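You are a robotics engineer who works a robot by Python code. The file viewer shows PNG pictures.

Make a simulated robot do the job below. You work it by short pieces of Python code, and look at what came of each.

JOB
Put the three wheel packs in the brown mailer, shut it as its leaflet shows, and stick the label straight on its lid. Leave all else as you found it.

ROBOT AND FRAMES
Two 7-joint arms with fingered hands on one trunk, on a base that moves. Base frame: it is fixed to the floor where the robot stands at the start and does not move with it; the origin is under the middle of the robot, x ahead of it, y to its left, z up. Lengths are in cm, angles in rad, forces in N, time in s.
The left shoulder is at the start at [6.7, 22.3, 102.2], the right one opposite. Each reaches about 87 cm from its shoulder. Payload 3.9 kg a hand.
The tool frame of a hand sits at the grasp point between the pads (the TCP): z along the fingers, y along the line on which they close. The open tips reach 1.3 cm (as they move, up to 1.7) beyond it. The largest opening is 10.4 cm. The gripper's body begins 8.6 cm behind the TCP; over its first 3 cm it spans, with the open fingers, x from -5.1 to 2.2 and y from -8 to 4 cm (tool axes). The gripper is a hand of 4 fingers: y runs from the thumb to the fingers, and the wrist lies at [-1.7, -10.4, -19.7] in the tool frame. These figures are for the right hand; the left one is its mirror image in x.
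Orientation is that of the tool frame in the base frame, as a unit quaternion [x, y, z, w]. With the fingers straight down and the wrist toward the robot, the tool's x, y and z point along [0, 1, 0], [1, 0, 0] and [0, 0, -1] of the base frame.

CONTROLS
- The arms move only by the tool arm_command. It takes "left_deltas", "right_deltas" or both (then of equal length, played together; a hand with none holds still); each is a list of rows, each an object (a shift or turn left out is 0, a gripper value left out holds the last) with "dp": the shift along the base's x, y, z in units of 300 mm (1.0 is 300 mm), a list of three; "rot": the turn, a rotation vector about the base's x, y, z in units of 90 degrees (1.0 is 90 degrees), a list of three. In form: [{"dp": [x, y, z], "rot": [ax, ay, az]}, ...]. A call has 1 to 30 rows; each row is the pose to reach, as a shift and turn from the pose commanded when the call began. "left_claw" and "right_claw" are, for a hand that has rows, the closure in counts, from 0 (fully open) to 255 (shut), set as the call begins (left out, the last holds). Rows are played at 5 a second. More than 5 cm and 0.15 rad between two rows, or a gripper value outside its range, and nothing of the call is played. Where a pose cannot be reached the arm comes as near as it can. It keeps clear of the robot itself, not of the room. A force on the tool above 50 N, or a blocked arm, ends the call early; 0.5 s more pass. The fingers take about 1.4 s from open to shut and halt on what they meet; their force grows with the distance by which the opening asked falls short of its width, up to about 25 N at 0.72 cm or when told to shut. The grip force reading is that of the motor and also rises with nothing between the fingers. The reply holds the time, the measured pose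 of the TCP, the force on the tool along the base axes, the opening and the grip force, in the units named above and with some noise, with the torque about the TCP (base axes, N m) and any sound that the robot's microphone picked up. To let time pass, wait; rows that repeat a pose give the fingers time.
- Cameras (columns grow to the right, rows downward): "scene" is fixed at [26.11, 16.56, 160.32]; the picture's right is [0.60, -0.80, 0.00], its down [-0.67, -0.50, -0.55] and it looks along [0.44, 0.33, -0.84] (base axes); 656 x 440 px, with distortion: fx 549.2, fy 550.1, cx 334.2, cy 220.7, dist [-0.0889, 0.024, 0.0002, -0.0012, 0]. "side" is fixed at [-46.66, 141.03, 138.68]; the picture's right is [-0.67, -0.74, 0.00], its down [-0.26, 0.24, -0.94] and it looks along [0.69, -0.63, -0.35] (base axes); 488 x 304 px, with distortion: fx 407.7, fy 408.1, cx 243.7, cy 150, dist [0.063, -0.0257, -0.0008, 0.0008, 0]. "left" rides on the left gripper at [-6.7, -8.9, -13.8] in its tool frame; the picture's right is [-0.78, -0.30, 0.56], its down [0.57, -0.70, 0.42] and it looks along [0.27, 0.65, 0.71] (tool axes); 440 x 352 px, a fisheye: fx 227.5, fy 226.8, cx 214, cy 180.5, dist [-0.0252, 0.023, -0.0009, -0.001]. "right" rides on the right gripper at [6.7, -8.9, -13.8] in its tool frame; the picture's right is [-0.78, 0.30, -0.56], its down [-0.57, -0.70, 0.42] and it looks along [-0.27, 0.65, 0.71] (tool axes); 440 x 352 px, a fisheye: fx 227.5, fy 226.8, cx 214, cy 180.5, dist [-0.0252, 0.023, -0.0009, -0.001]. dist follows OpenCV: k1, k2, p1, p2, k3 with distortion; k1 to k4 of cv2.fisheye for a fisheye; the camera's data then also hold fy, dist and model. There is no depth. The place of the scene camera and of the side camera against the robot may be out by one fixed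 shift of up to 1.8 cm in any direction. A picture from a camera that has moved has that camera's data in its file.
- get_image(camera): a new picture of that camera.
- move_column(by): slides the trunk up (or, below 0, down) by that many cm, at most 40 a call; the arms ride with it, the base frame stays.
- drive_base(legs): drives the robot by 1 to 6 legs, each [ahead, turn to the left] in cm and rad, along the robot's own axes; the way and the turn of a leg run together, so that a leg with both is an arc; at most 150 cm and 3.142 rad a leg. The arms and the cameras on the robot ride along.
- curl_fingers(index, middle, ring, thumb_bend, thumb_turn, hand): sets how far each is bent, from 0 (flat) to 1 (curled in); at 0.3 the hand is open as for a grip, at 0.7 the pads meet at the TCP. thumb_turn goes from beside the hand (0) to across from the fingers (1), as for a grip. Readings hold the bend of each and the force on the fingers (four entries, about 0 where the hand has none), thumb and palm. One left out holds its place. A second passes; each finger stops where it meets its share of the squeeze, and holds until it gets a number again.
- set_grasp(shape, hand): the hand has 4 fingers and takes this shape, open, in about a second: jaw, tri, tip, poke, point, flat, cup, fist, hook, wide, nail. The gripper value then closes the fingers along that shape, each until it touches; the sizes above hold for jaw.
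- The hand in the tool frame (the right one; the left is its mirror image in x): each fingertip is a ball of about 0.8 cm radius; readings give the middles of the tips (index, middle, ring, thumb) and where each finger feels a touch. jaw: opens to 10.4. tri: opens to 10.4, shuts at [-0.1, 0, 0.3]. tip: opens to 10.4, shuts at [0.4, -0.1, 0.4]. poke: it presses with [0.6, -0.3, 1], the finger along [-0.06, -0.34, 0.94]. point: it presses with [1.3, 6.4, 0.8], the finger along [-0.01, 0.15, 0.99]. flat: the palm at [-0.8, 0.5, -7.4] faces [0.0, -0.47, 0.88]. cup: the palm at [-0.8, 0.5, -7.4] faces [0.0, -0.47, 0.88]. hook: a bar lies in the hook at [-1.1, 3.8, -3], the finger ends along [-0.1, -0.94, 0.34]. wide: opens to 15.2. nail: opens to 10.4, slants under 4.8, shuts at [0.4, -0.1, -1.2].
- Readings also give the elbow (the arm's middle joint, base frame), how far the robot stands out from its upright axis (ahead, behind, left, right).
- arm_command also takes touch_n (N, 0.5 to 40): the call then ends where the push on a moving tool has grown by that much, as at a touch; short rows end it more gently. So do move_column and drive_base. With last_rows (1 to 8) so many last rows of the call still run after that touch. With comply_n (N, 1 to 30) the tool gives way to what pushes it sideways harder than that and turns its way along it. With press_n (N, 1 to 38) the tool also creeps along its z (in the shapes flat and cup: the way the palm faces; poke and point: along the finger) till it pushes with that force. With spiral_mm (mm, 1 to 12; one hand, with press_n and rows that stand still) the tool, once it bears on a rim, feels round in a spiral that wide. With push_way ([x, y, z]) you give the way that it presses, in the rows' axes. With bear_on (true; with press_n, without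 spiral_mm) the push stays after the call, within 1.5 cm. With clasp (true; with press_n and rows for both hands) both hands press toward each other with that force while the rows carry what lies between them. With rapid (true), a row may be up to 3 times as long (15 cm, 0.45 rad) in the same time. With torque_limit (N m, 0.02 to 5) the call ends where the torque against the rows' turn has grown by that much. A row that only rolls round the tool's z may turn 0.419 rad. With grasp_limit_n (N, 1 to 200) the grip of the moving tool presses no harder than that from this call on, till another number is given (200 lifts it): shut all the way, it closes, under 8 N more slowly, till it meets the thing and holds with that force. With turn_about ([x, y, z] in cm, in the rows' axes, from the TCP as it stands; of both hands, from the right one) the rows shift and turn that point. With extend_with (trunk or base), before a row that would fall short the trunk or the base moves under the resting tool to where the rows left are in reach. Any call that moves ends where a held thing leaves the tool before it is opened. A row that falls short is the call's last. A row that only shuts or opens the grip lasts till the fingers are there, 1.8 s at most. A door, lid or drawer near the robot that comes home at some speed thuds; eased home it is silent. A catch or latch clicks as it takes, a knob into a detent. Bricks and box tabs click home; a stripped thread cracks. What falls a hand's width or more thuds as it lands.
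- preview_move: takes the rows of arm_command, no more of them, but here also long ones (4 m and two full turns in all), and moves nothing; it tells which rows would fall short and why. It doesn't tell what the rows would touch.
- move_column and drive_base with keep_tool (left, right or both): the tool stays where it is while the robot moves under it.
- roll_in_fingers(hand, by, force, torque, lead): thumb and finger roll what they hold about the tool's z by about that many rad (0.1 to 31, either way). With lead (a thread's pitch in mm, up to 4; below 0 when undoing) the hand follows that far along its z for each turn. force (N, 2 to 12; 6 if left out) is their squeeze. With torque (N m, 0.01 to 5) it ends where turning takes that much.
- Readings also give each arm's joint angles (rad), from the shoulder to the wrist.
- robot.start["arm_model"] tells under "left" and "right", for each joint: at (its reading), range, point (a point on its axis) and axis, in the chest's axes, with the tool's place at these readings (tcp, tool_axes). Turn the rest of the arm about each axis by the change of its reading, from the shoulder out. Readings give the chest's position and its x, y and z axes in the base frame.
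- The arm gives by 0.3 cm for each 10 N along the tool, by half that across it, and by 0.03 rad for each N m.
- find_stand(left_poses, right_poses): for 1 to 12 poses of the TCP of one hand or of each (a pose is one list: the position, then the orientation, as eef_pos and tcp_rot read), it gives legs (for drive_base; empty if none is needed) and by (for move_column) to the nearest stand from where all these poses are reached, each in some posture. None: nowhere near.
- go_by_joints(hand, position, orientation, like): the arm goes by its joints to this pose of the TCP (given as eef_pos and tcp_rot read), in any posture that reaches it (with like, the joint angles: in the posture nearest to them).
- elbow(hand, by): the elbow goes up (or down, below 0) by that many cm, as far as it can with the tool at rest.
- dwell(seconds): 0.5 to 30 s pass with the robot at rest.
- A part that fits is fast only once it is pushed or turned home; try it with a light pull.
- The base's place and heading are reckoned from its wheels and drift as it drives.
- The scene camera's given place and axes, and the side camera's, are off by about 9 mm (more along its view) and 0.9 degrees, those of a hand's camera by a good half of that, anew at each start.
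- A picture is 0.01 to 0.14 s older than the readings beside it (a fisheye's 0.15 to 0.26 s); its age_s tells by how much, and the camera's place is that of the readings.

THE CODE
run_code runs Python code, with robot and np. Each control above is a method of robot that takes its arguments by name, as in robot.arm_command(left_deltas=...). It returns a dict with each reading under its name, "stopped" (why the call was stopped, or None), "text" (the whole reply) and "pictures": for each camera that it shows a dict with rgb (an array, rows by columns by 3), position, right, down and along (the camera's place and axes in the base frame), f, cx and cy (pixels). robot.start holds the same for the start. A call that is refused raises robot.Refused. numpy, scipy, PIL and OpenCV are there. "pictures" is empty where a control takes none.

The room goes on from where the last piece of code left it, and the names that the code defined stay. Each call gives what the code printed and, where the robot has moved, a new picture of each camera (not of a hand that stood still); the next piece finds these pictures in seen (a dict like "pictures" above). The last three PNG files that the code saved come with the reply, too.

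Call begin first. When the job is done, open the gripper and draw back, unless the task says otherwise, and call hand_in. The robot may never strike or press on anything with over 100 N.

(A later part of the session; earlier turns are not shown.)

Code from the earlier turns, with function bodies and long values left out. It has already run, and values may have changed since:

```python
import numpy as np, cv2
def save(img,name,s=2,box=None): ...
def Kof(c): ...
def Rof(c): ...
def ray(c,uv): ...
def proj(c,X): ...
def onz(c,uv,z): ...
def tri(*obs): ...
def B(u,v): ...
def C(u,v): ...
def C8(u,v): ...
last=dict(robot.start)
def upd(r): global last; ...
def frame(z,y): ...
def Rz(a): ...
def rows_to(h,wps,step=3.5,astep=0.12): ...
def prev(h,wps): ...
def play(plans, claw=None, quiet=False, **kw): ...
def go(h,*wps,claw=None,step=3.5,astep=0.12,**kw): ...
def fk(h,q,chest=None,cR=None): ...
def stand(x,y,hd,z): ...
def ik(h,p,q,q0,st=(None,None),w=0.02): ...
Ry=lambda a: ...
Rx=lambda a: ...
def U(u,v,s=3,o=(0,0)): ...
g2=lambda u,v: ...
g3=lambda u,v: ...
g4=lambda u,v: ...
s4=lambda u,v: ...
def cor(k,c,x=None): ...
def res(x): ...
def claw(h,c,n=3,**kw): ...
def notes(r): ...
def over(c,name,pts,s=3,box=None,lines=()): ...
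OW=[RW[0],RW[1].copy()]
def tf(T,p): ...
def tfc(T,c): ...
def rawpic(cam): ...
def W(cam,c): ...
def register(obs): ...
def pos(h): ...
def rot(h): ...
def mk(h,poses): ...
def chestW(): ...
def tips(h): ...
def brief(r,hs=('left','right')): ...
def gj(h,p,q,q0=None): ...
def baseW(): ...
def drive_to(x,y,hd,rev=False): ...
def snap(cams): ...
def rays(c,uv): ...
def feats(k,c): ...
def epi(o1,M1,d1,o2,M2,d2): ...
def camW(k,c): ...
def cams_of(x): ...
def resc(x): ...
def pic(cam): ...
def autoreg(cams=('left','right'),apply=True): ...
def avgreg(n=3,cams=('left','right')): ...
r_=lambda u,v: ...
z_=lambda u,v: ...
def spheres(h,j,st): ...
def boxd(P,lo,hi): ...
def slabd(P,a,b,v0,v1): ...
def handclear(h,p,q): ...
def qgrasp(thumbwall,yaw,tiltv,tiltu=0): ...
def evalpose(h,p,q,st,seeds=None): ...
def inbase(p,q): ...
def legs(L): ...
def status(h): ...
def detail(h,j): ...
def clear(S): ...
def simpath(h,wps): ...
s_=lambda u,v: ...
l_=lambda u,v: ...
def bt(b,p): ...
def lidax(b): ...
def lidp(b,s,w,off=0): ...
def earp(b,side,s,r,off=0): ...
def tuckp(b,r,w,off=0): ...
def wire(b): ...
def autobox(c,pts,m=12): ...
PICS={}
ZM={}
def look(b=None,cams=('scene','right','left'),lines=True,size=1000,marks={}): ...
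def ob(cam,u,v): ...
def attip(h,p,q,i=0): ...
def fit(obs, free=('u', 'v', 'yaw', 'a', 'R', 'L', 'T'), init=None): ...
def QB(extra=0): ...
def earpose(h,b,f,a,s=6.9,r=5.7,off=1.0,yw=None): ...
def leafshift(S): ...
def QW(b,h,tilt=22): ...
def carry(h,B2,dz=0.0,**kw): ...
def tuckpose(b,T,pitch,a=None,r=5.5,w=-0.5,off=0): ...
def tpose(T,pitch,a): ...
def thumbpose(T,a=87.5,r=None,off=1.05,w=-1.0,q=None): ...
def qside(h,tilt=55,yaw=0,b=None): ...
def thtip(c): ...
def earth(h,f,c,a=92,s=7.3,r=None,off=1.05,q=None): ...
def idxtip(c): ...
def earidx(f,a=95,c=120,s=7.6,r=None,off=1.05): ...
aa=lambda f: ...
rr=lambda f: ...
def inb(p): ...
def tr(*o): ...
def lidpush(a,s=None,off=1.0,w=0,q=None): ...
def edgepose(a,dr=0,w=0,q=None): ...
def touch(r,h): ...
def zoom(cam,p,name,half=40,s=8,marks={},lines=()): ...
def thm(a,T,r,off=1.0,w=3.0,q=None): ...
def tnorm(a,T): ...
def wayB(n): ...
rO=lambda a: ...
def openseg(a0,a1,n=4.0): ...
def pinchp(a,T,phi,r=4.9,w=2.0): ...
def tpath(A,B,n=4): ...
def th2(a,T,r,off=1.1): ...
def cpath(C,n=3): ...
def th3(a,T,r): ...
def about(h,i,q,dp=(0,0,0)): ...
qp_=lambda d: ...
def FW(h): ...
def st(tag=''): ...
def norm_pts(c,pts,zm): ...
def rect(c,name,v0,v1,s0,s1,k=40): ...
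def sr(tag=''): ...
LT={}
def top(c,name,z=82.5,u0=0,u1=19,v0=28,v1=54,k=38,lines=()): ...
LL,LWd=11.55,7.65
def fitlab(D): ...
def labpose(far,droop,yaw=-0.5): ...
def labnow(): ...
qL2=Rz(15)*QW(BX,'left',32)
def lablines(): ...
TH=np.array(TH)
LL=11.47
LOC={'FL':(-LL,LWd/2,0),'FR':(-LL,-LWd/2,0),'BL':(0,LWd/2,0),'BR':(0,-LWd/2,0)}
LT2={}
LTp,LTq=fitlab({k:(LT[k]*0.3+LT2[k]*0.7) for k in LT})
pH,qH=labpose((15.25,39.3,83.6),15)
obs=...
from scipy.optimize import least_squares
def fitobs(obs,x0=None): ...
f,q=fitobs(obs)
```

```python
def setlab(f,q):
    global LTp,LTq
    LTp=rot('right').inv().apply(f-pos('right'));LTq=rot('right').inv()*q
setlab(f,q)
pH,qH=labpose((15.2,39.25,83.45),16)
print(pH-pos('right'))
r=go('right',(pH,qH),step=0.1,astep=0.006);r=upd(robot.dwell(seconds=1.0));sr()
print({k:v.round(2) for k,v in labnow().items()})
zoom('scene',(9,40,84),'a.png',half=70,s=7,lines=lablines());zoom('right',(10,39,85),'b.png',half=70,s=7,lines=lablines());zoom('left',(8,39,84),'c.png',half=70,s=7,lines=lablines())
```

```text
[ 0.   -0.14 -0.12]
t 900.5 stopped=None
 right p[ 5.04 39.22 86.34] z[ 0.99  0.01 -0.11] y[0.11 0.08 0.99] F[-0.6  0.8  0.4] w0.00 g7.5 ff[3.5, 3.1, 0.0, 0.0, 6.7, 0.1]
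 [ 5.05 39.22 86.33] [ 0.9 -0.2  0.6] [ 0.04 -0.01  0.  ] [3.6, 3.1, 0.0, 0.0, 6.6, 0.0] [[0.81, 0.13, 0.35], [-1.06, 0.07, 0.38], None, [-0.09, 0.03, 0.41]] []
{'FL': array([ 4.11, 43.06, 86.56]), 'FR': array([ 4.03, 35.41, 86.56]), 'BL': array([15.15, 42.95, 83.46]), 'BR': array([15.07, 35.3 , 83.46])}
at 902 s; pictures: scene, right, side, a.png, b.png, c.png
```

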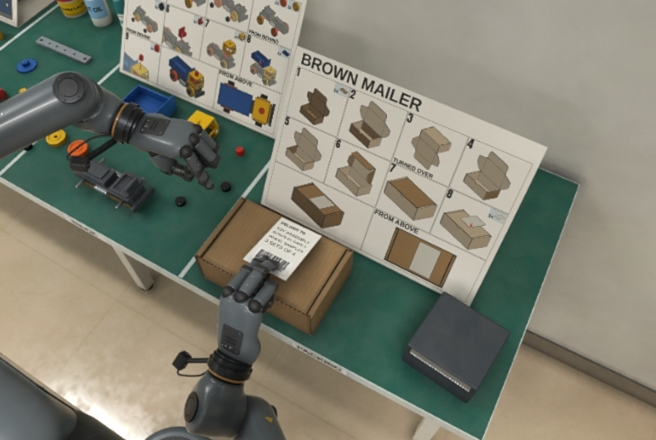

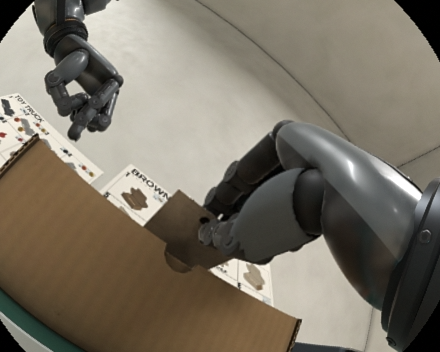

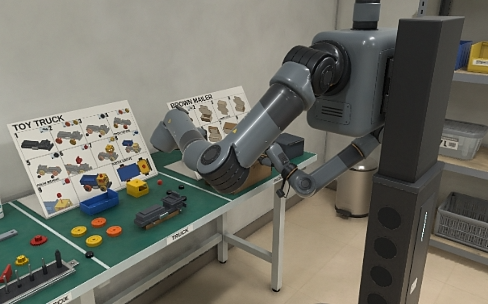

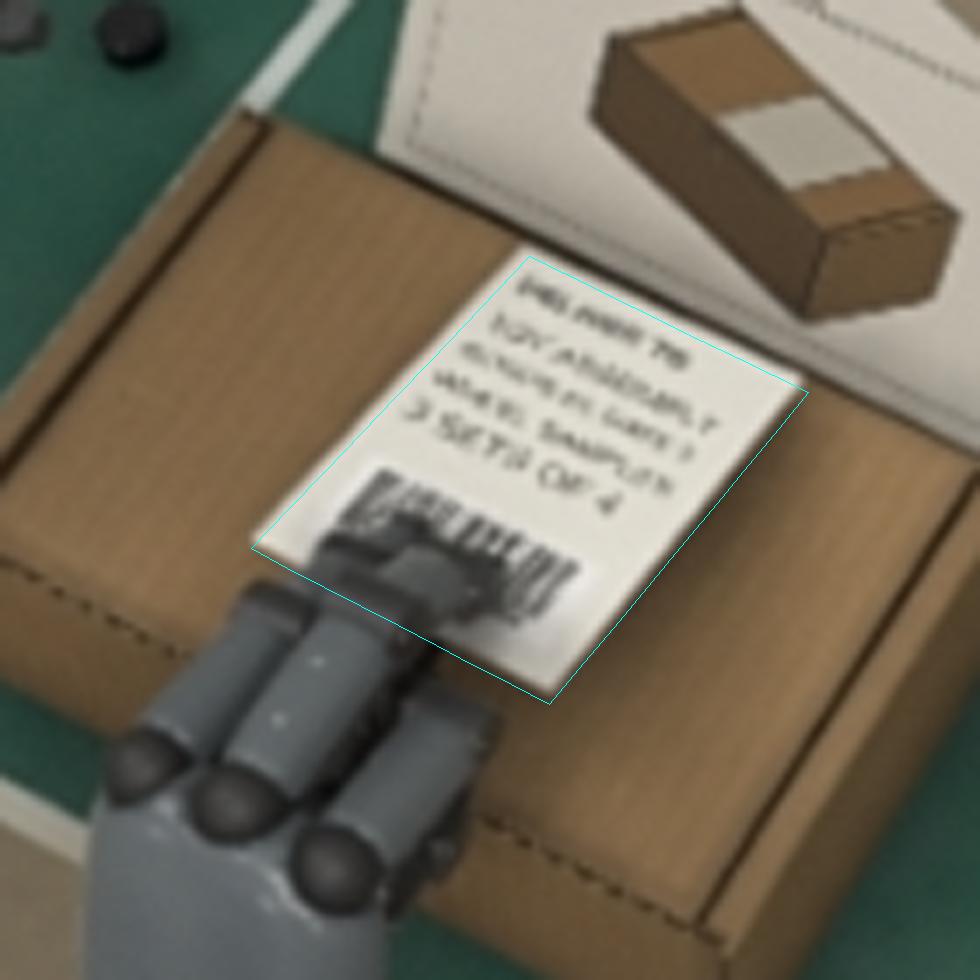

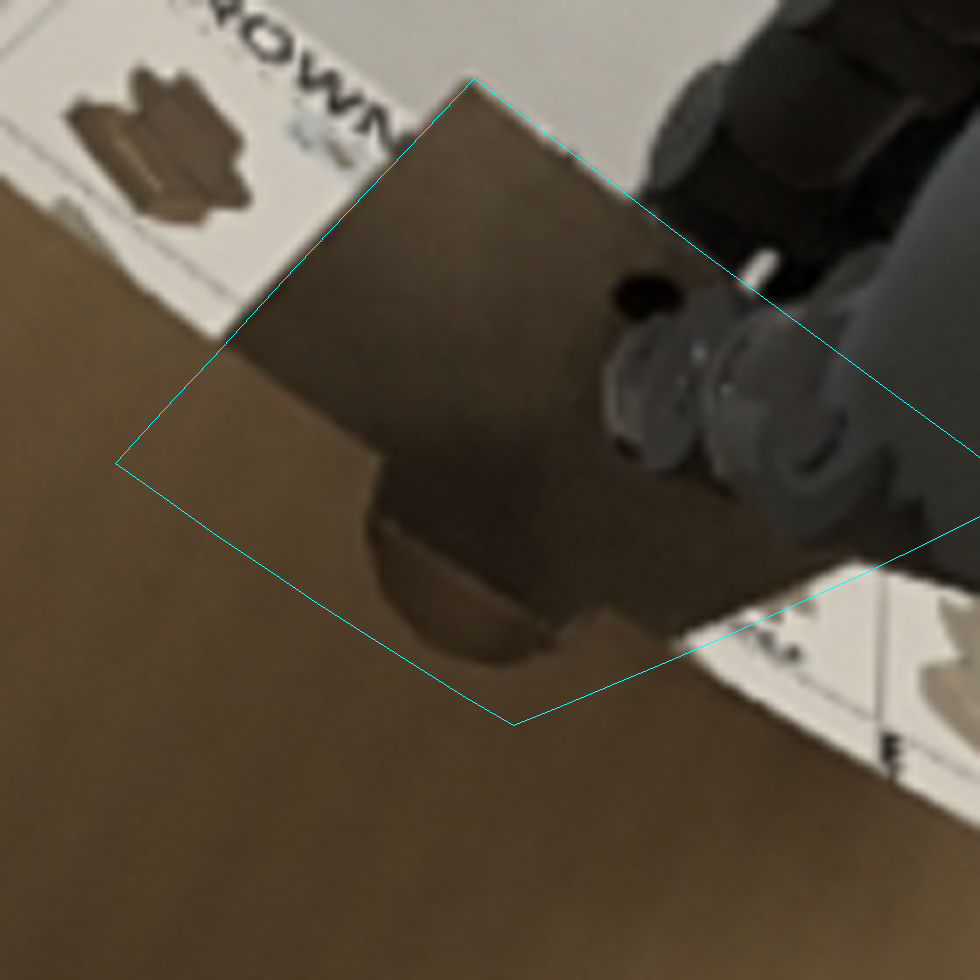

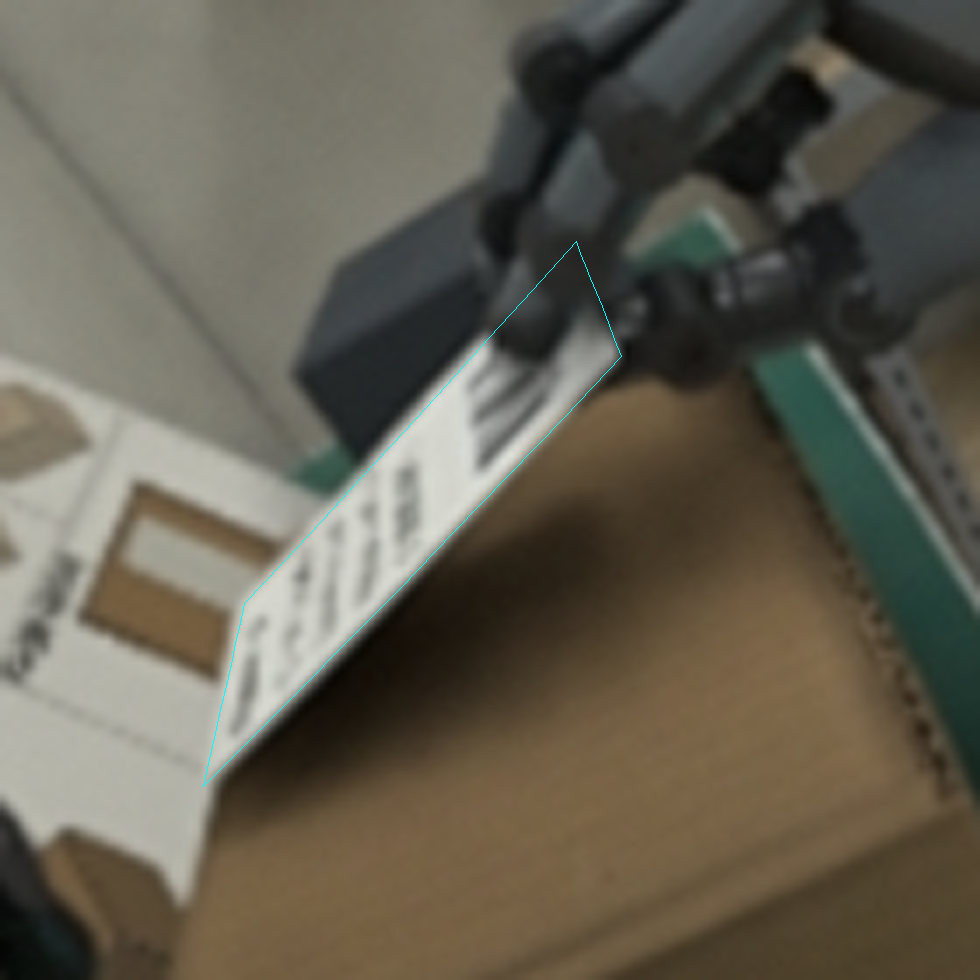

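```python
obs={'BL':[('scene',525,243),('left',208,783)],'BR':[('scene',803,382),('left',242,600)],'FL':[('scene',250,541),('left',622,355),('right',470,77)],'FR':[('scene',546,692)]}
f,q=fitobs(obs);setlab(f,q)
```

```text
far [15.22 39.3  83.62] yaw,droop,roll [-0.2 15.4 -0.2] rms 0.053 {'FL': [4.17, 43.17, 86.64], 'FR': [4.15, 35.52, 86.67], 'BL': [15.23, 43.12, 83.6], 'BR': [15.21, 35.47, 83.63]}
at 902 s; pictures: none, as the robot has not moved
```

```python
rows=[{'dp':[0,0,-min(1.0,0.12*i)/30]} for i in range(1,13)]
r=upd(robot.arm_command(right_deltas=rows));r=upd(robot.dwell(seconds=0.8));sr()
print({k:v.round(2) for k,v in labnow().items()})
zoom('scene',(9,40,84),'a.png',half=70,s=7,lines=lablines());zoom('right',(10,39,85),'b.png',half=70,s=7,lines=lablines());zoom('left',(8,39,84),'c.png',half=70,s=7,lines=lablines())
```

```text
[ 5.09 39.3  85.31] [-0.4  0.2  0.2] [-0.02  0.03  0.  ] [3.7, 2.5, 0.0, 0.0, 6.2, 0.0] [[0.89, 0.12, 0.3], [-1.1, 0.04, 0.46], None, [0.0, 0.05, 0.36]] []
{'FL': array([ 4.21, 43.24, 85.62]), 'FR': array([ 4.19, 35.59, 85.65]), 'BL': array([15.27, 43.2 , 82.58]), 'BR': array([15.25, 35.55, 82.61])}
at 905 s; pictures: scene, right, side, a.png, b.png, c.png
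```

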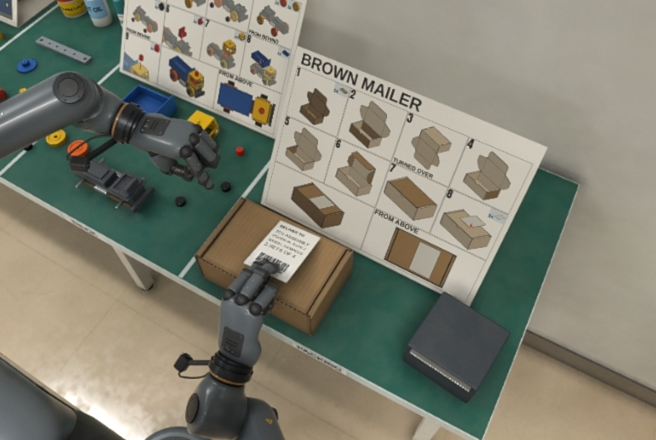

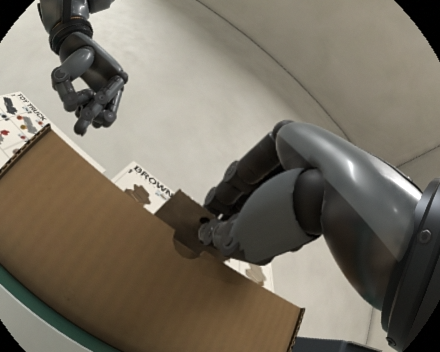

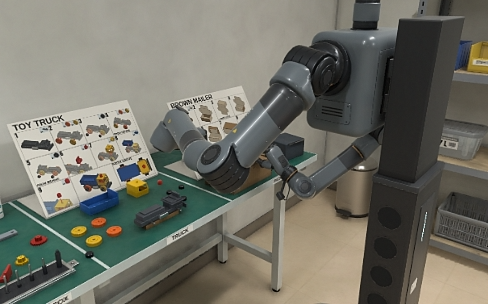

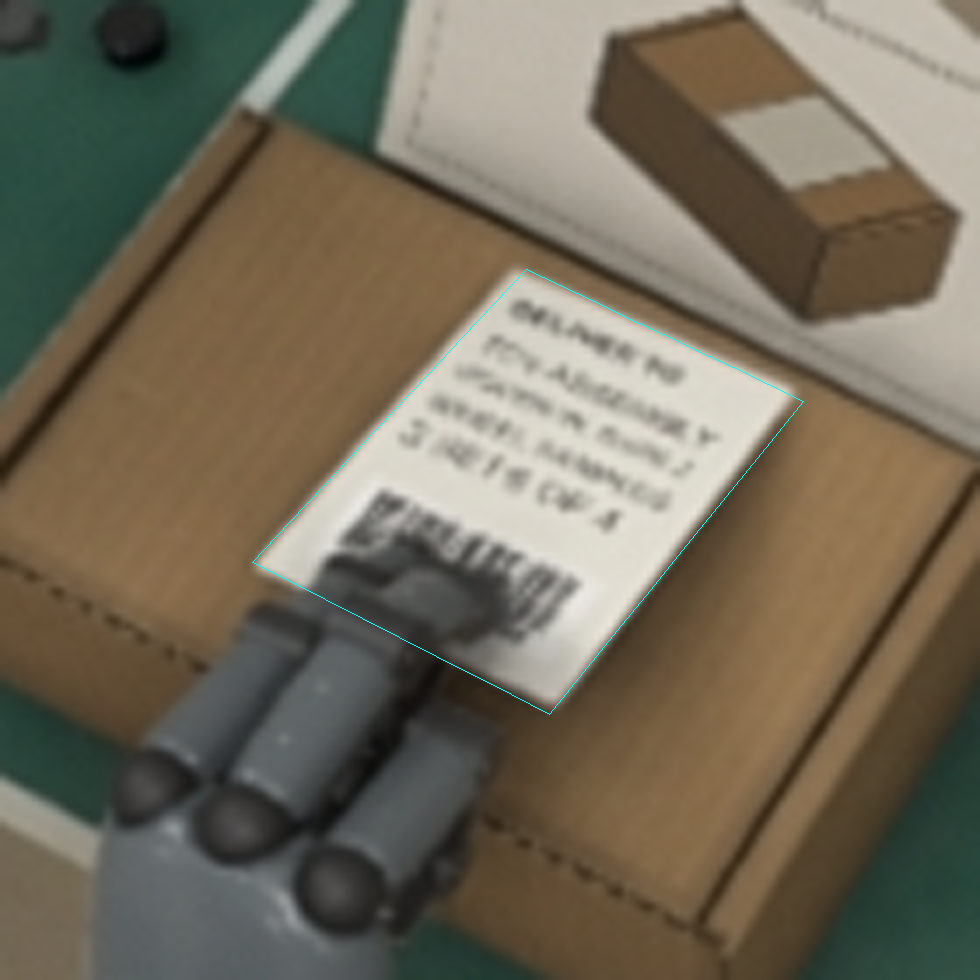

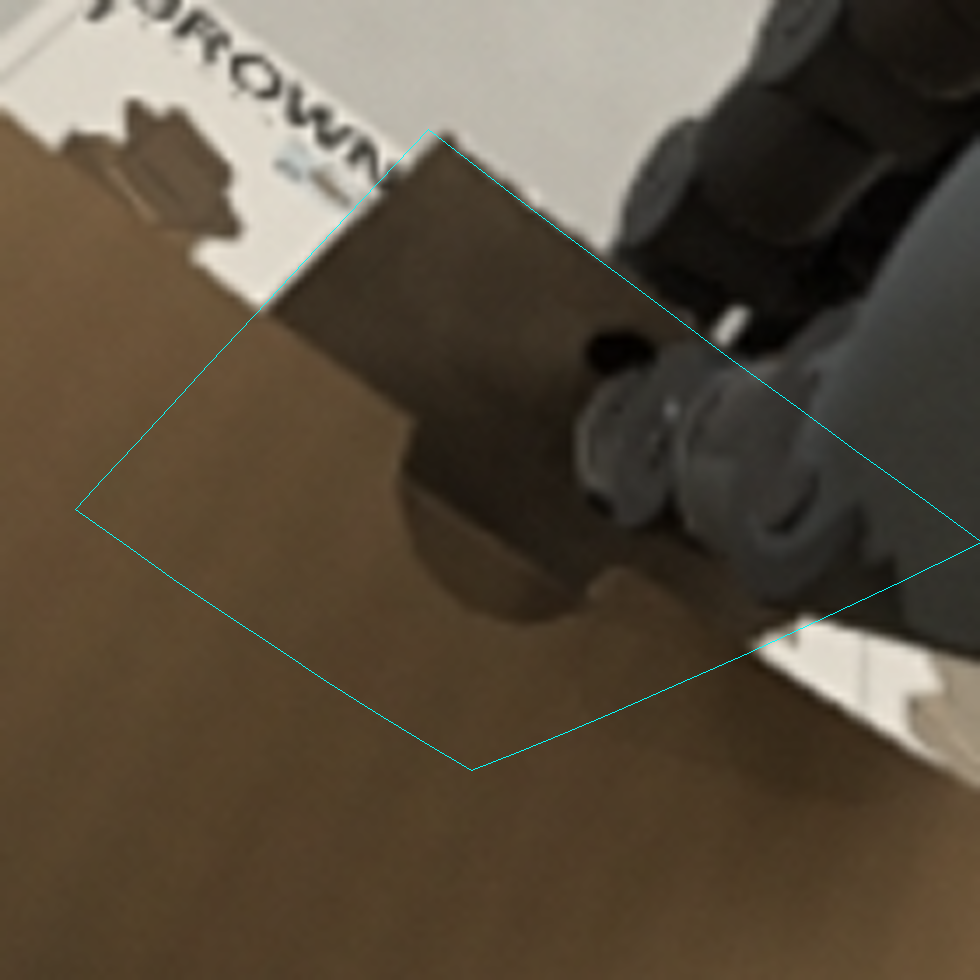

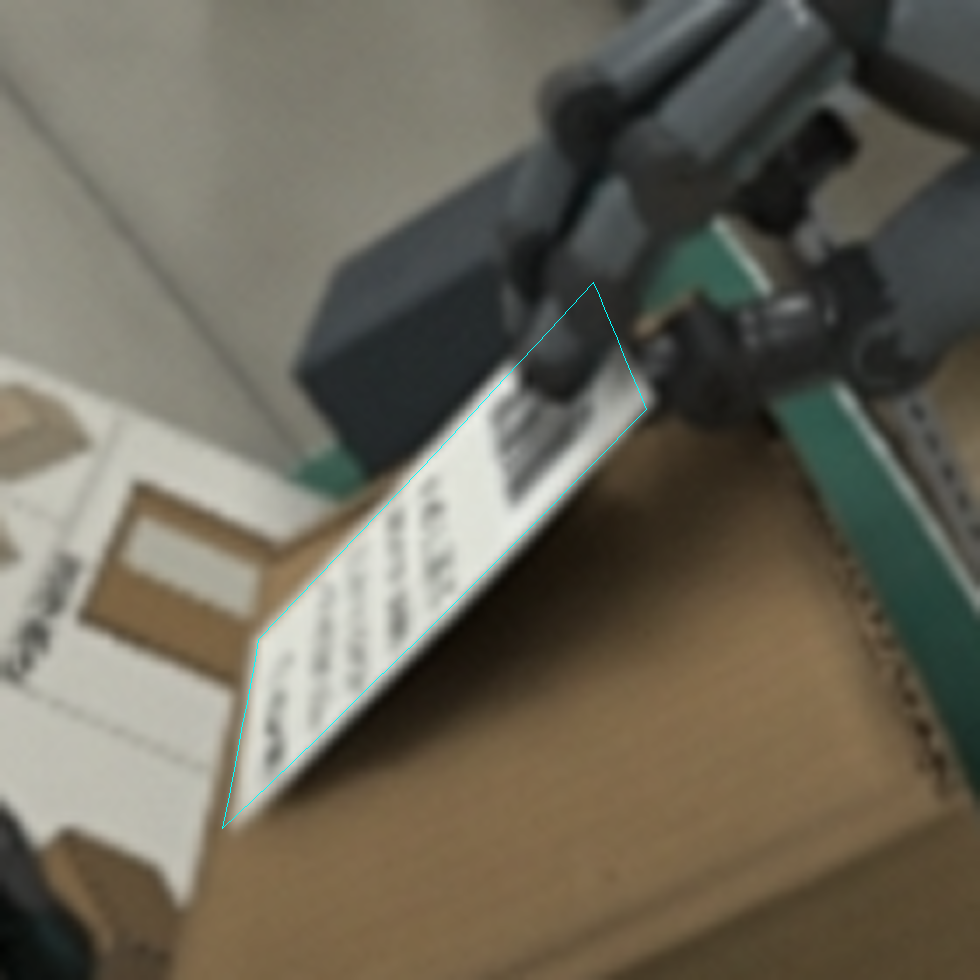

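```python
obs={'BL':[('scene',517,266),('left',233,830)],'BR':[('scene',798,394),('left',258,636)],'FL':[('scene',256,561),('left',650,402),('right',445,130)],'FR':[('scene',550,707)]}
f,q=fitobs(obs);setlab(f,q)
pL2,_=attip('left',(14.3,39.4,85.6),qL2)
r=go('left',(pL2+[0,5,1.5],qL2),(pL2,qL2),step=2.0);r=upd(robot.dwell(seconds=0.6));print(tips('left'));status('left')
zoom('scene',(9,40,84),'a.png',half=70,s=7,lines=lablines());zoom('left',(10,39,84),'c.png',half=110,s=4,lines=lablines())
```

```text
far [15.25 39.53 82.64] yaw,droop,roll [ 0.9 15.8 -0.7] rms 0.041 {'FL': [4.14, 43.18, 85.72], 'FR': [4.29, 35.53, 85.81], 'BL': [15.18, 43.36, 82.6], 'BR': [15.33, 35.71, 82.69]}
t 907.1 stopped=None
 left p[15.05 39.33 85.86] z[ 0.13 -0.52 -0.85] y[ 0.21 -0.82  0.53] F[-0.  -0.1 -0.1] w0.00 g0.1 ff[0.1, 0.1, 0.0, 0.0, 0.0, 0.0]
[[14.34 39.08 85.51]
 [15.42 42.41 89.51]
 [17.03 43.51 90.02]
 [13.72 41.64 88.96]]
left j [ 0.39  0.6  -0.66  1.77  1.54 -0.69 -0.89] elbow [-17.  79. 100.] {'wall': 36.7, 'leaf': 6.0, 'strut': 11.6, 'leaf2': 25.7, 'table': 9.3, 'lid': -1.6, 'printer': 20.4} chest z 122.0
at 908 s; pictures: scene, left, side, a.png, c.png
```

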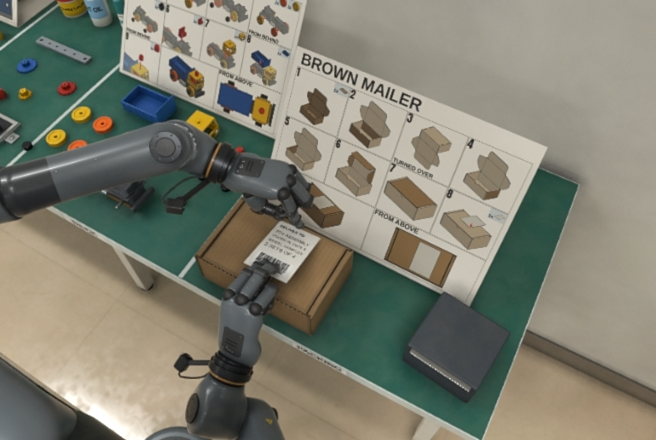

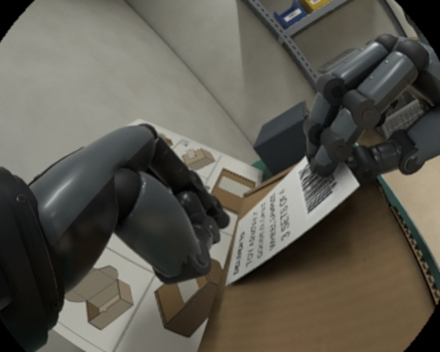

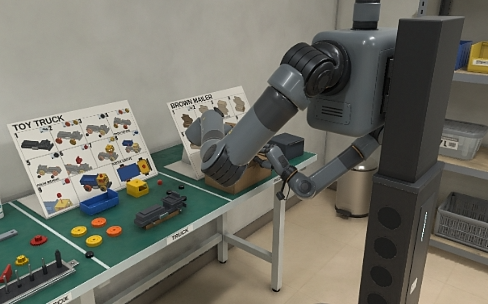

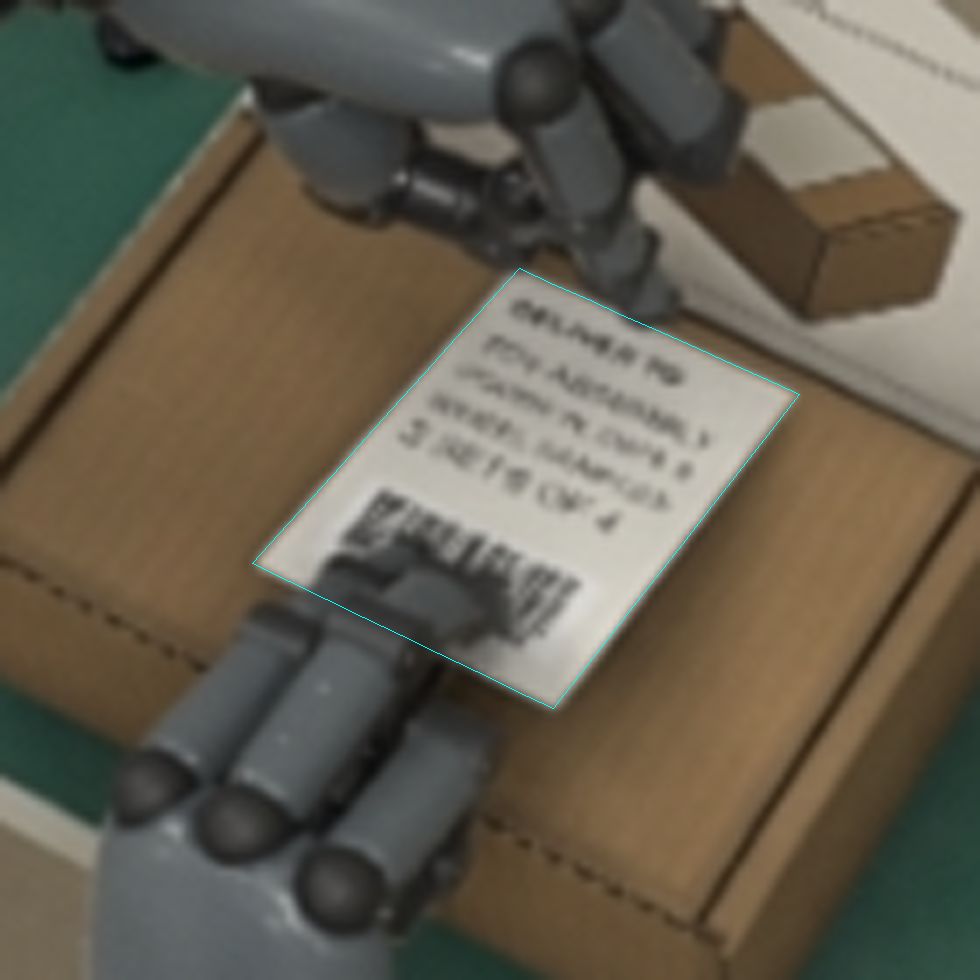

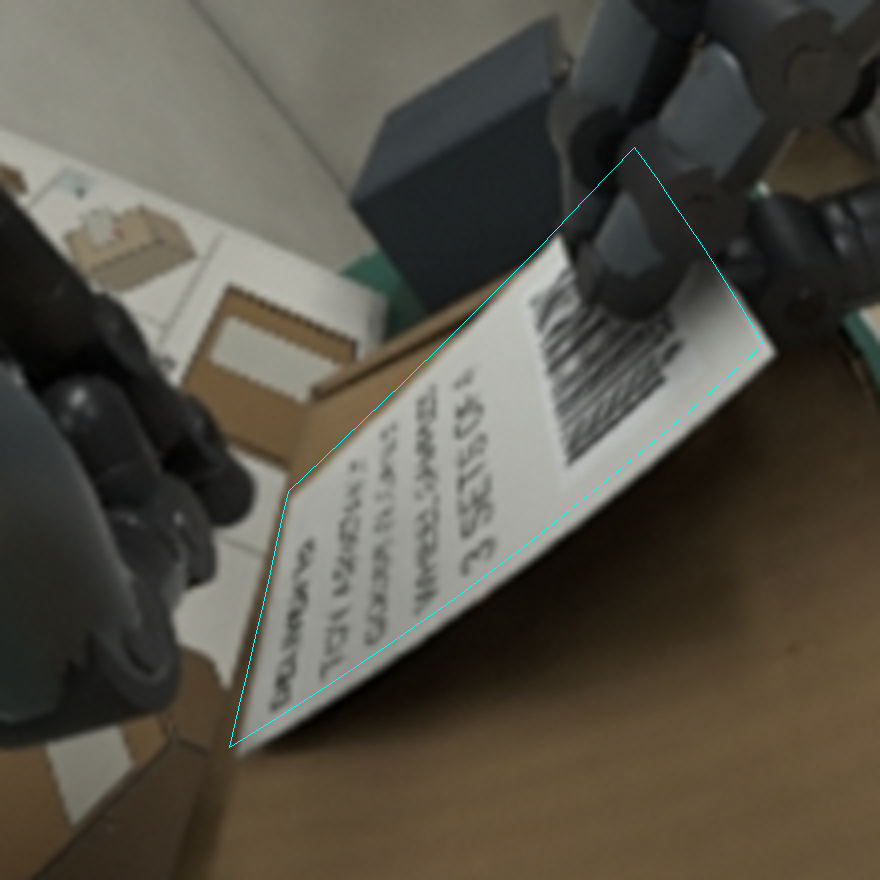

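```python
import scipy.ndimage as ndi
def edgefit(c,A,B,z_off=0,n=30,t0=0.08,t1=0.92,w=3.0):
    # subpixel bright/dark edge along the projected segment A-B; returns image points
    g=c['rgb'].astype(float).mean(2);pts=[]
    for t in np.linspace(t0,t1,n):
        P=A+(B-A)*t;uv=proj(c,P)[0];d=proj(c,P+(B-A)*0.01)[0]-uv;d/=np.linalg.norm(d);nn=np.array([-d[1],d[0]])
        s=np.arange(-w,w+.01,0.1);v=ndi.map_coordinates(g,[uv[1]+s*nn[1],uv[0]+s*nn[0]],order=3)
        gr=np.gradient(ndi.gaussian_filter1d(v,4))**2;gr=np.maximum(gr-0.3*gr.max(),0);pts.append(uv+nn*(gr@s/gr.sum()))
    return np.array(pts)
def labyaw(c,L,sides=(('FL','BL',.15,.85),('FR','BR',.08,.92))):
    n=np.cross(L['BL']-L['FL'],L['BL']-L['BR']);n/=np.linalg.norm(n);out=[]
    for a,b,t0,t1 in sides:
        P=[]
        for uv in edgefit(c,L[a],L[b],t0=t0,t1=t1):
            o,d=ray(c,uv);P.append(o+d*((L['BL']-o)@n)/(d@n))
        P=np.array(P);d=np.linalg.svd(P-P.mean(0))[2][0];d*=np.sign(d@(L[b]-L[a]));out.append((a+b,round(float(np.degrees(np.arctan2(d[1],d[0]))),2),P.mean(0).round(2).tolist()))
    return out
print(labyaw(PICS['scene'],labnow()))
piv=np.array([15.25,39.5,82.65]);p0,q0=pos('right'),rot('right')
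rows=[(piv+Rz(-1.3*t).apply(p0-piv),Rz(-1.3*t)*q0) for t in list(np.linspace(0.15,1,7))+[1,1]]
r=play({'right':rows});r=upd(robot.dwell(seconds=0.8));sr()
zoom('scene',(9,40,84),'a.png',half=70,s=7,lines=lablines());zoom('left',(10,39,84),'c.png',half=110,s=4,lines=lablines())
print(labyaw(PICS['scene'],labnow()))
```

```text
[('FLBL', 1.37, [9.68, 43.3, 84.15]), ('FRBR', 1.6, [9.8, 35.6, 84.26])]
t 909.7 stopped=None
 right p[ 4.93 39.52 85.31] z[ 0.99 -0.01 -0.11] y[0.11 0.07 0.99] F[ 0.6 -1.   0.3] w0.00 g7.0 ff[3.4, 3.1, 0.0, 0.0, 6.6, 0.0]
 [ 4.94 39.52 85.32] [ 1.1 -0.8  0.5] [ 0.    0.02 -0.02] [3.5, 3.1, 0.1, 0.1, 6.6, 0.0] [[0.82, 0.11, 0.24], [-1.15, 0.0, 0.31], None, [-0.13, -0.01, 0.26]] []
[('FLBL', 0.37, [9.66, 43.46, 84.13]), ('FRBR', 0.55, [9.55, 35.75, 84.25])]
at 911 s; pictures: scene, side, a.png, c.png
```

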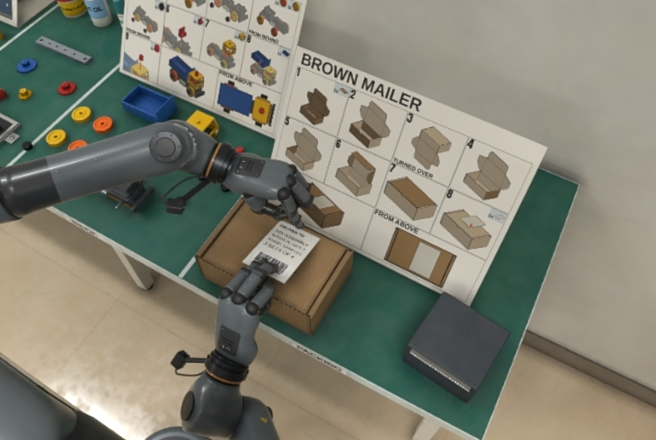

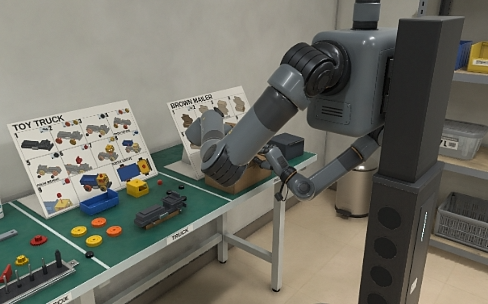

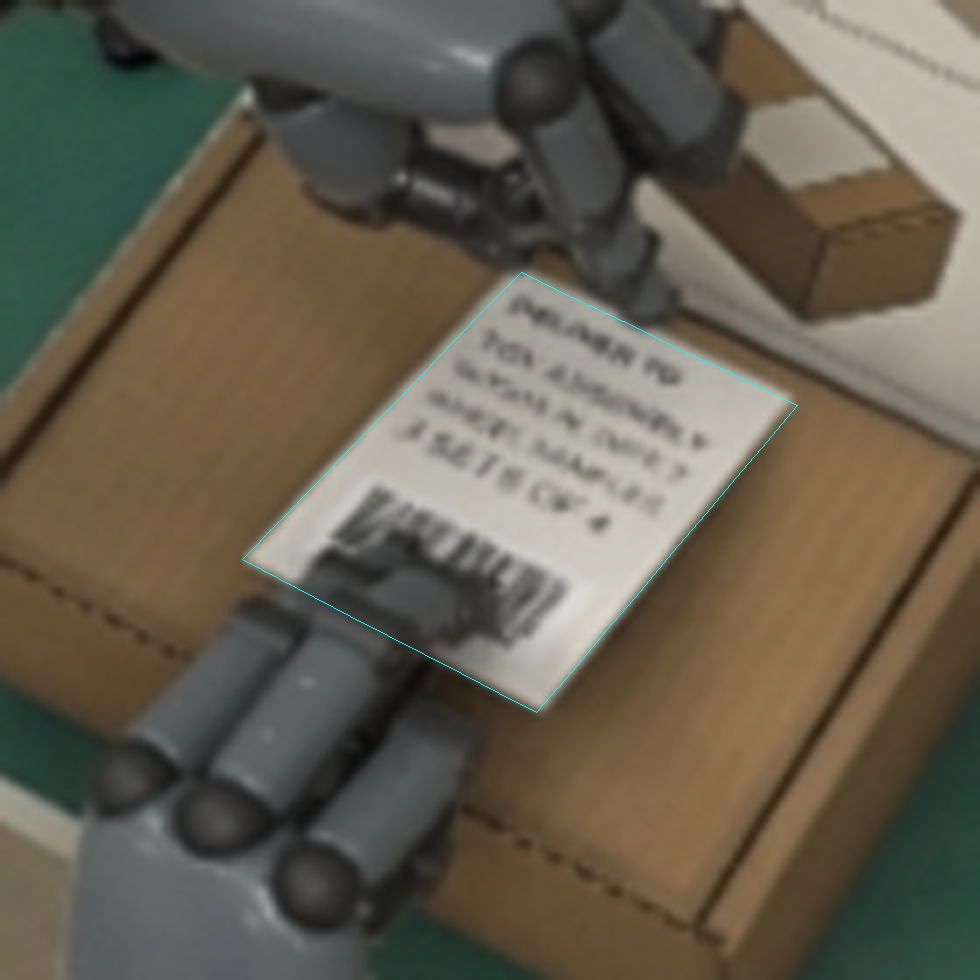

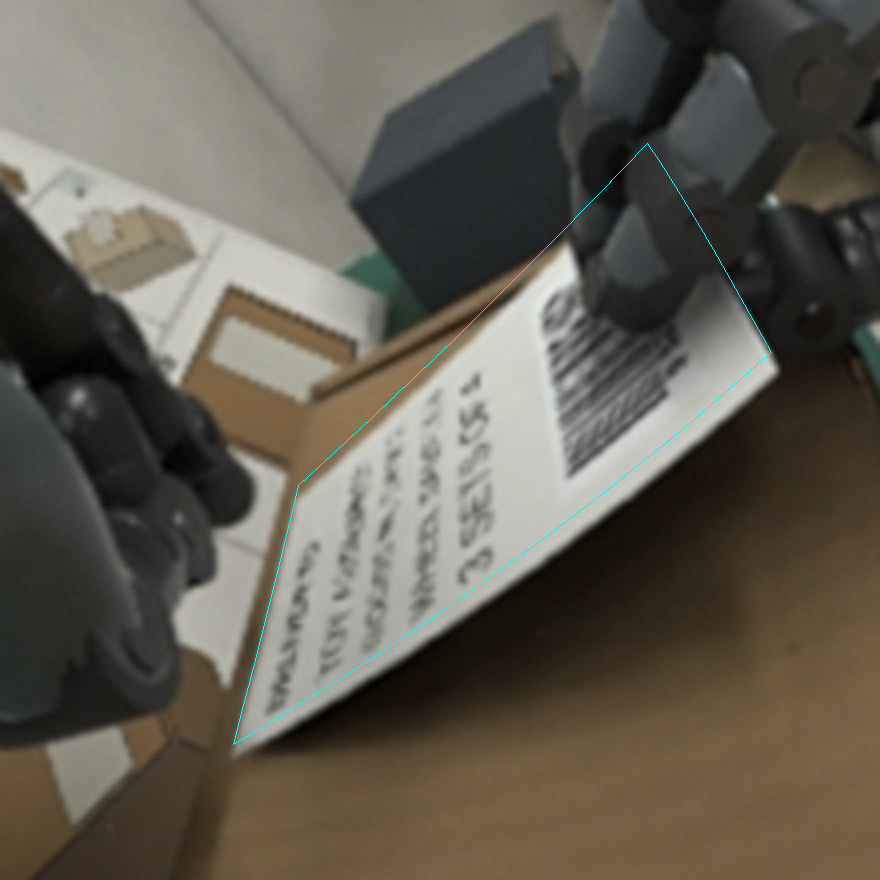

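```python
p,_=attip('left',(14.3,39.55,84.3),qL2)
r=go('left',(p,qL2),(p,qL2),(p,qL2),step=0.4);print(tips('left')[0])
r=upd(robot.arm_command(left_deltas=[{'dp':[0,0,-0.1*i/30]} for i in range(1,11)],touch_n=1.5));brief(r);print(tips('left')[0])
r=upd(robot.arm_command(left_deltas=[{}]*6,press_n=4,bear_on=True,push_way=[0,0,-1]));brief(r);print(tips('left')[0])
zoom('scene',(9,40,84),'a.png',half=70,s=7,lines=lablines());zoom('left',(10,39,84),'c.png',half=110,s=4,lines=lablines())
print(labyaw(PICS['scene'],labnow(),sides=(('FL','BL',.1,.6),('FR','BR',.08,.92))))
```

```text
t 912.5 stopped=None
 left p[15.09 39.94 84.63] z[ 0.13 -0.51 -0.85] y[ 0.22 -0.82  0.53] F[ 0.6 -0.2 -0.1] w0.00 g0.0 ff[0.1, 0.1, 0.0, 0.1, 0.0, 0.1]
[14.4  39.67 84.26]
t 915.3 stopped=stopped in row 10 (left hand): the force on the tool changed by as much as was asked; the commanded pose now lies on the row's line, as far along as the tool got
 left p[15.04 39.79 83.82] z[ 0.13 -0.51 -0.85] y[ 0.22 -0.82  0.53] F[-0.2  0.1  0.6] w0.00 g0.0 ff[0.8, 0.0, 0.1, 0.1, 0.1, 0.0]
 right p[ 4.93 39.52 85.32] z[ 0.99 -0.02 -0.11] y[0.11 0.07 0.99] F[-0.   0.7 -0.1] w0.00 g6.7 ff[3.3, 3.0, 0.0, 0.0, 6.5, 0.1]
[14.41 39.44 83.53]
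t 916.8 stopped=None
 left p[15.03 39.88 83.74] z[ 0.13 -0.51 -0.85] y[ 0.22 -0.82  0.53] F[ 1.2 -0.4  2.9] w0.00 g0.1 ff[3.4, 0.0, 0.0, 0.0, 0.0, 0.0]
 right p[ 4.92 39.52 85.32] z[ 0.99 -0.02 -0.11] y[0.11 0.07 0.99] F[ 0.5  0.5 -0.7] w0.00 g6.7 ff[3.4, 3.1, 0.0, 0.1, 6.8, 0.0]
[14.4  39.53 83.45]
[('FLBL', 0.4, [7.97, 43.43, 84.63]), ('FRBR', 0.45, [9.53, 35.75, 84.25])]
at 917 s; pictures: scene, left, side, a.png, c.png
```

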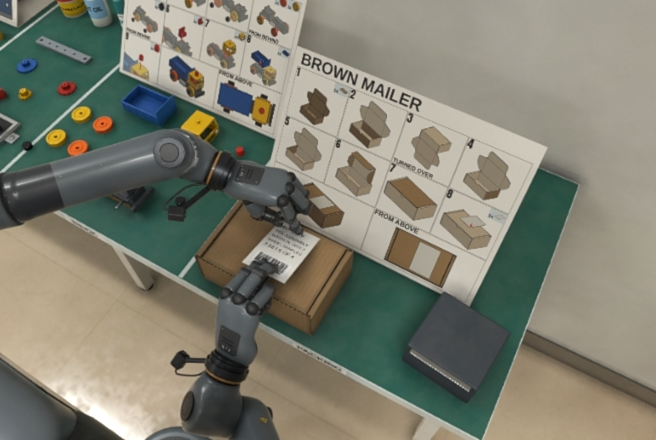

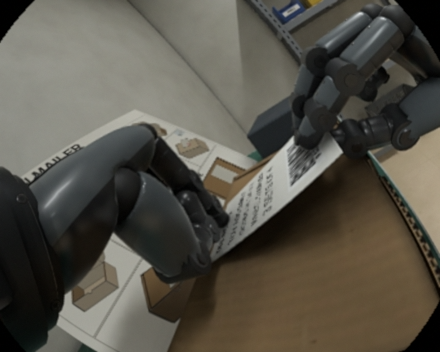

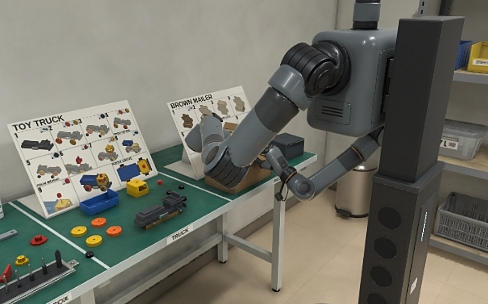

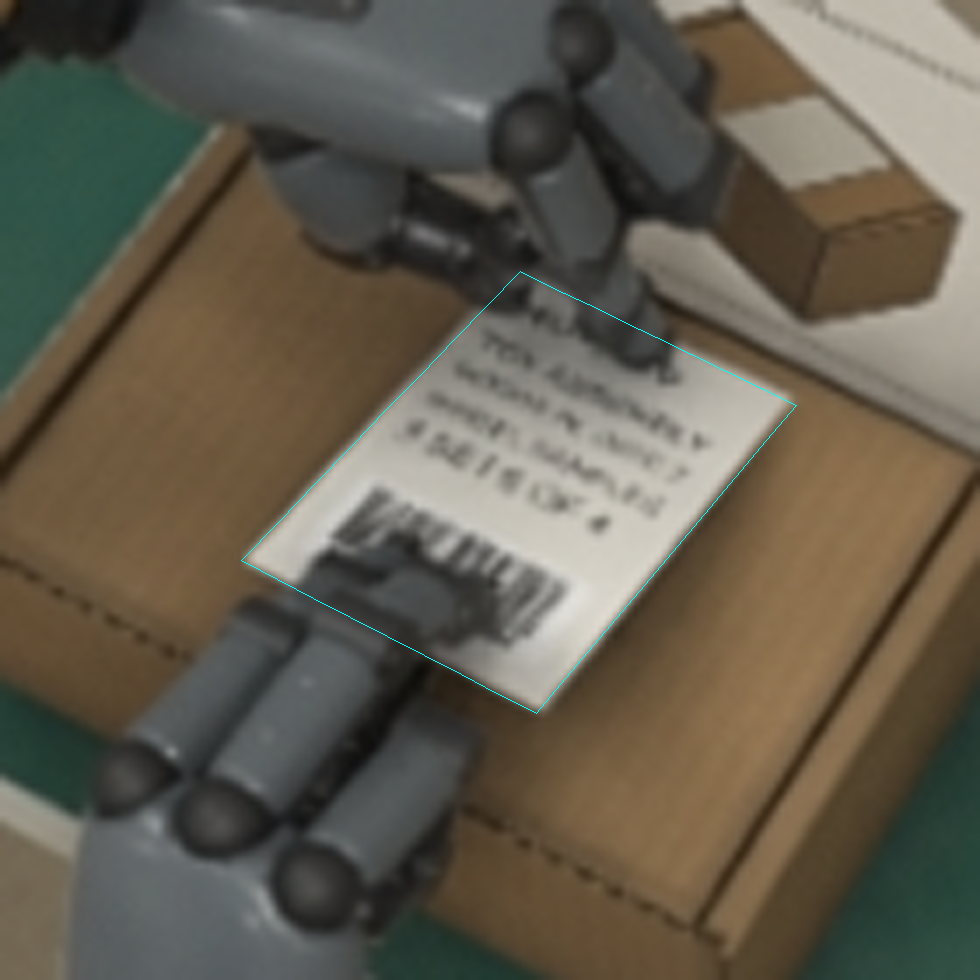

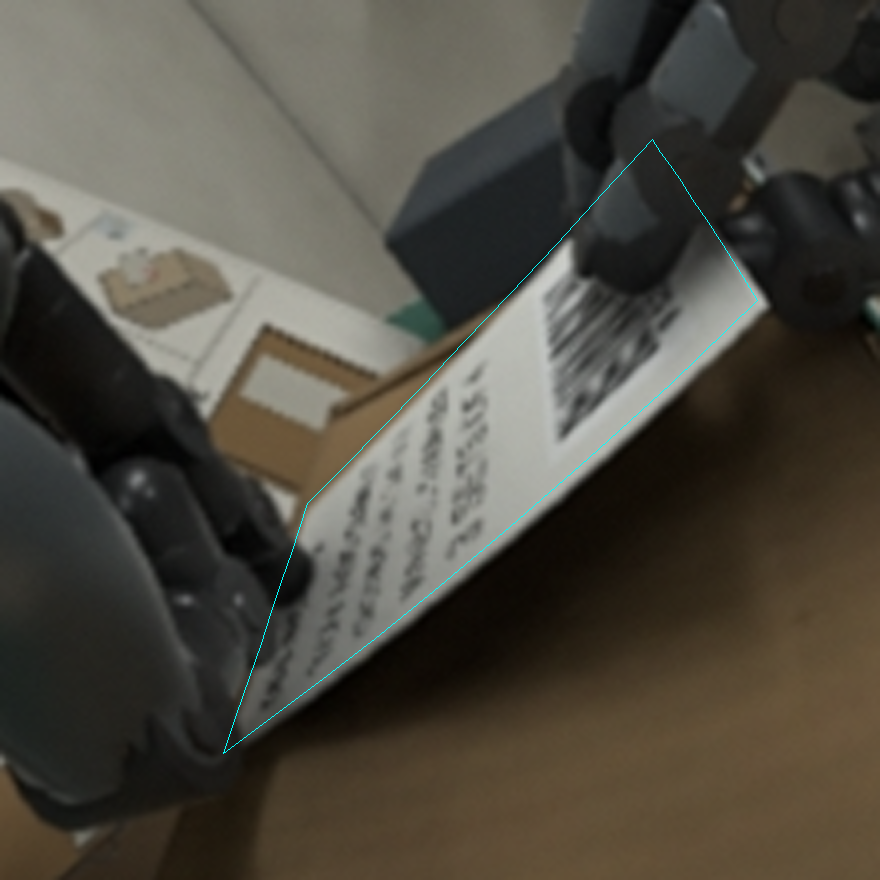

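```python
dv=Rz(-OW[0]).apply([0,0.14,0])/30
r=upd(robot.arm_command(right_deltas=[{'dp':(dv*t).tolist()} for t in (0.3,0.6,1,1,1)]));brief(r)
S=pic('scene');print(labyaw(S,labnow(),sides=(('FL','BL',.1,.6),('FR','BR',.08,.92))))
print(last['right_bend'])
r=upd(robot.curl_fingers(index=0.6,middle=0.6,hand='right'));brief(r);print(np.array(last['right_fingertips']),last['right_bend'])
zoom('scene',(9,40,84),'a.png',half=70,s=7,lines=lablines());zoom('left',(8,39,84),'c.png',half=110,s=4,lines=lablines())
print(labyaw(PICS['scene'],labnow(),sides=(('FL','BL',.1,.6),('FR','BR',.08,.92))))
```

```text
t 918.3 stopped=None
 left p[15.02 39.91 83.74] z[ 0.13 -0.51 -0.85] y[ 0.22 -0.82  0.53] F[ 0.3 -0.   3.4] w0.00 g0.1 ff[3.2, 0.0, 0.1, 0.0, 0.0, 0.0]
 right p[ 5.01 39.74 85.42] z[ 0.99 -0.02 -0.11] y[0.11 0.08 0.99] F[ 0.2 -0.3 -0.4] w0.00 g7.5 ff[2.9, 3.6, 0.1, 0.0, 6.8, 0.1]
[('FLBL', -0.62, [7.99, 43.48, 84.75]), ('FRBR', -0.34, [9.57, 35.78, 84.38])]
[0.69, 0.7, 1.0, 0.7, 1.0]
t 919.6 stopped=None
 left p[14.98 39.94 83.72] z[ 0.14 -0.51 -0.85] y[ 0.22 -0.82  0.53] F[0.9 1.9 3.7] w0.00 g0.0 ff[4.1, 0.1, 0.0, 0.0, 0.0, 0.1]
 right p[ 5.02 39.76 85.42] z[ 0.99 -0.02 -0.11] y[0.12 0.08 0.99] F[ 0.1 -0.6 -0.7] w0.79 g0.3 ff[0.1, 0.0, 0.1, 0.1, 0.3, 0.0]
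[[ 0.8   1.49  0.44]
 [-1.05  1.27  0.44]
 [-3.04 -0.54 -6.39]
 [-0.05 -0.66  0.26]] [0.64, 0.66, 1.0, 0.71, 1.0]
[('FLBL', -0.68, [8.0, 43.49, 84.73]), ('FRBR', -0.46, [9.57, 35.77, 84.38])]
at 920 s; pictures: scene, right, side, a.png, c.png
```

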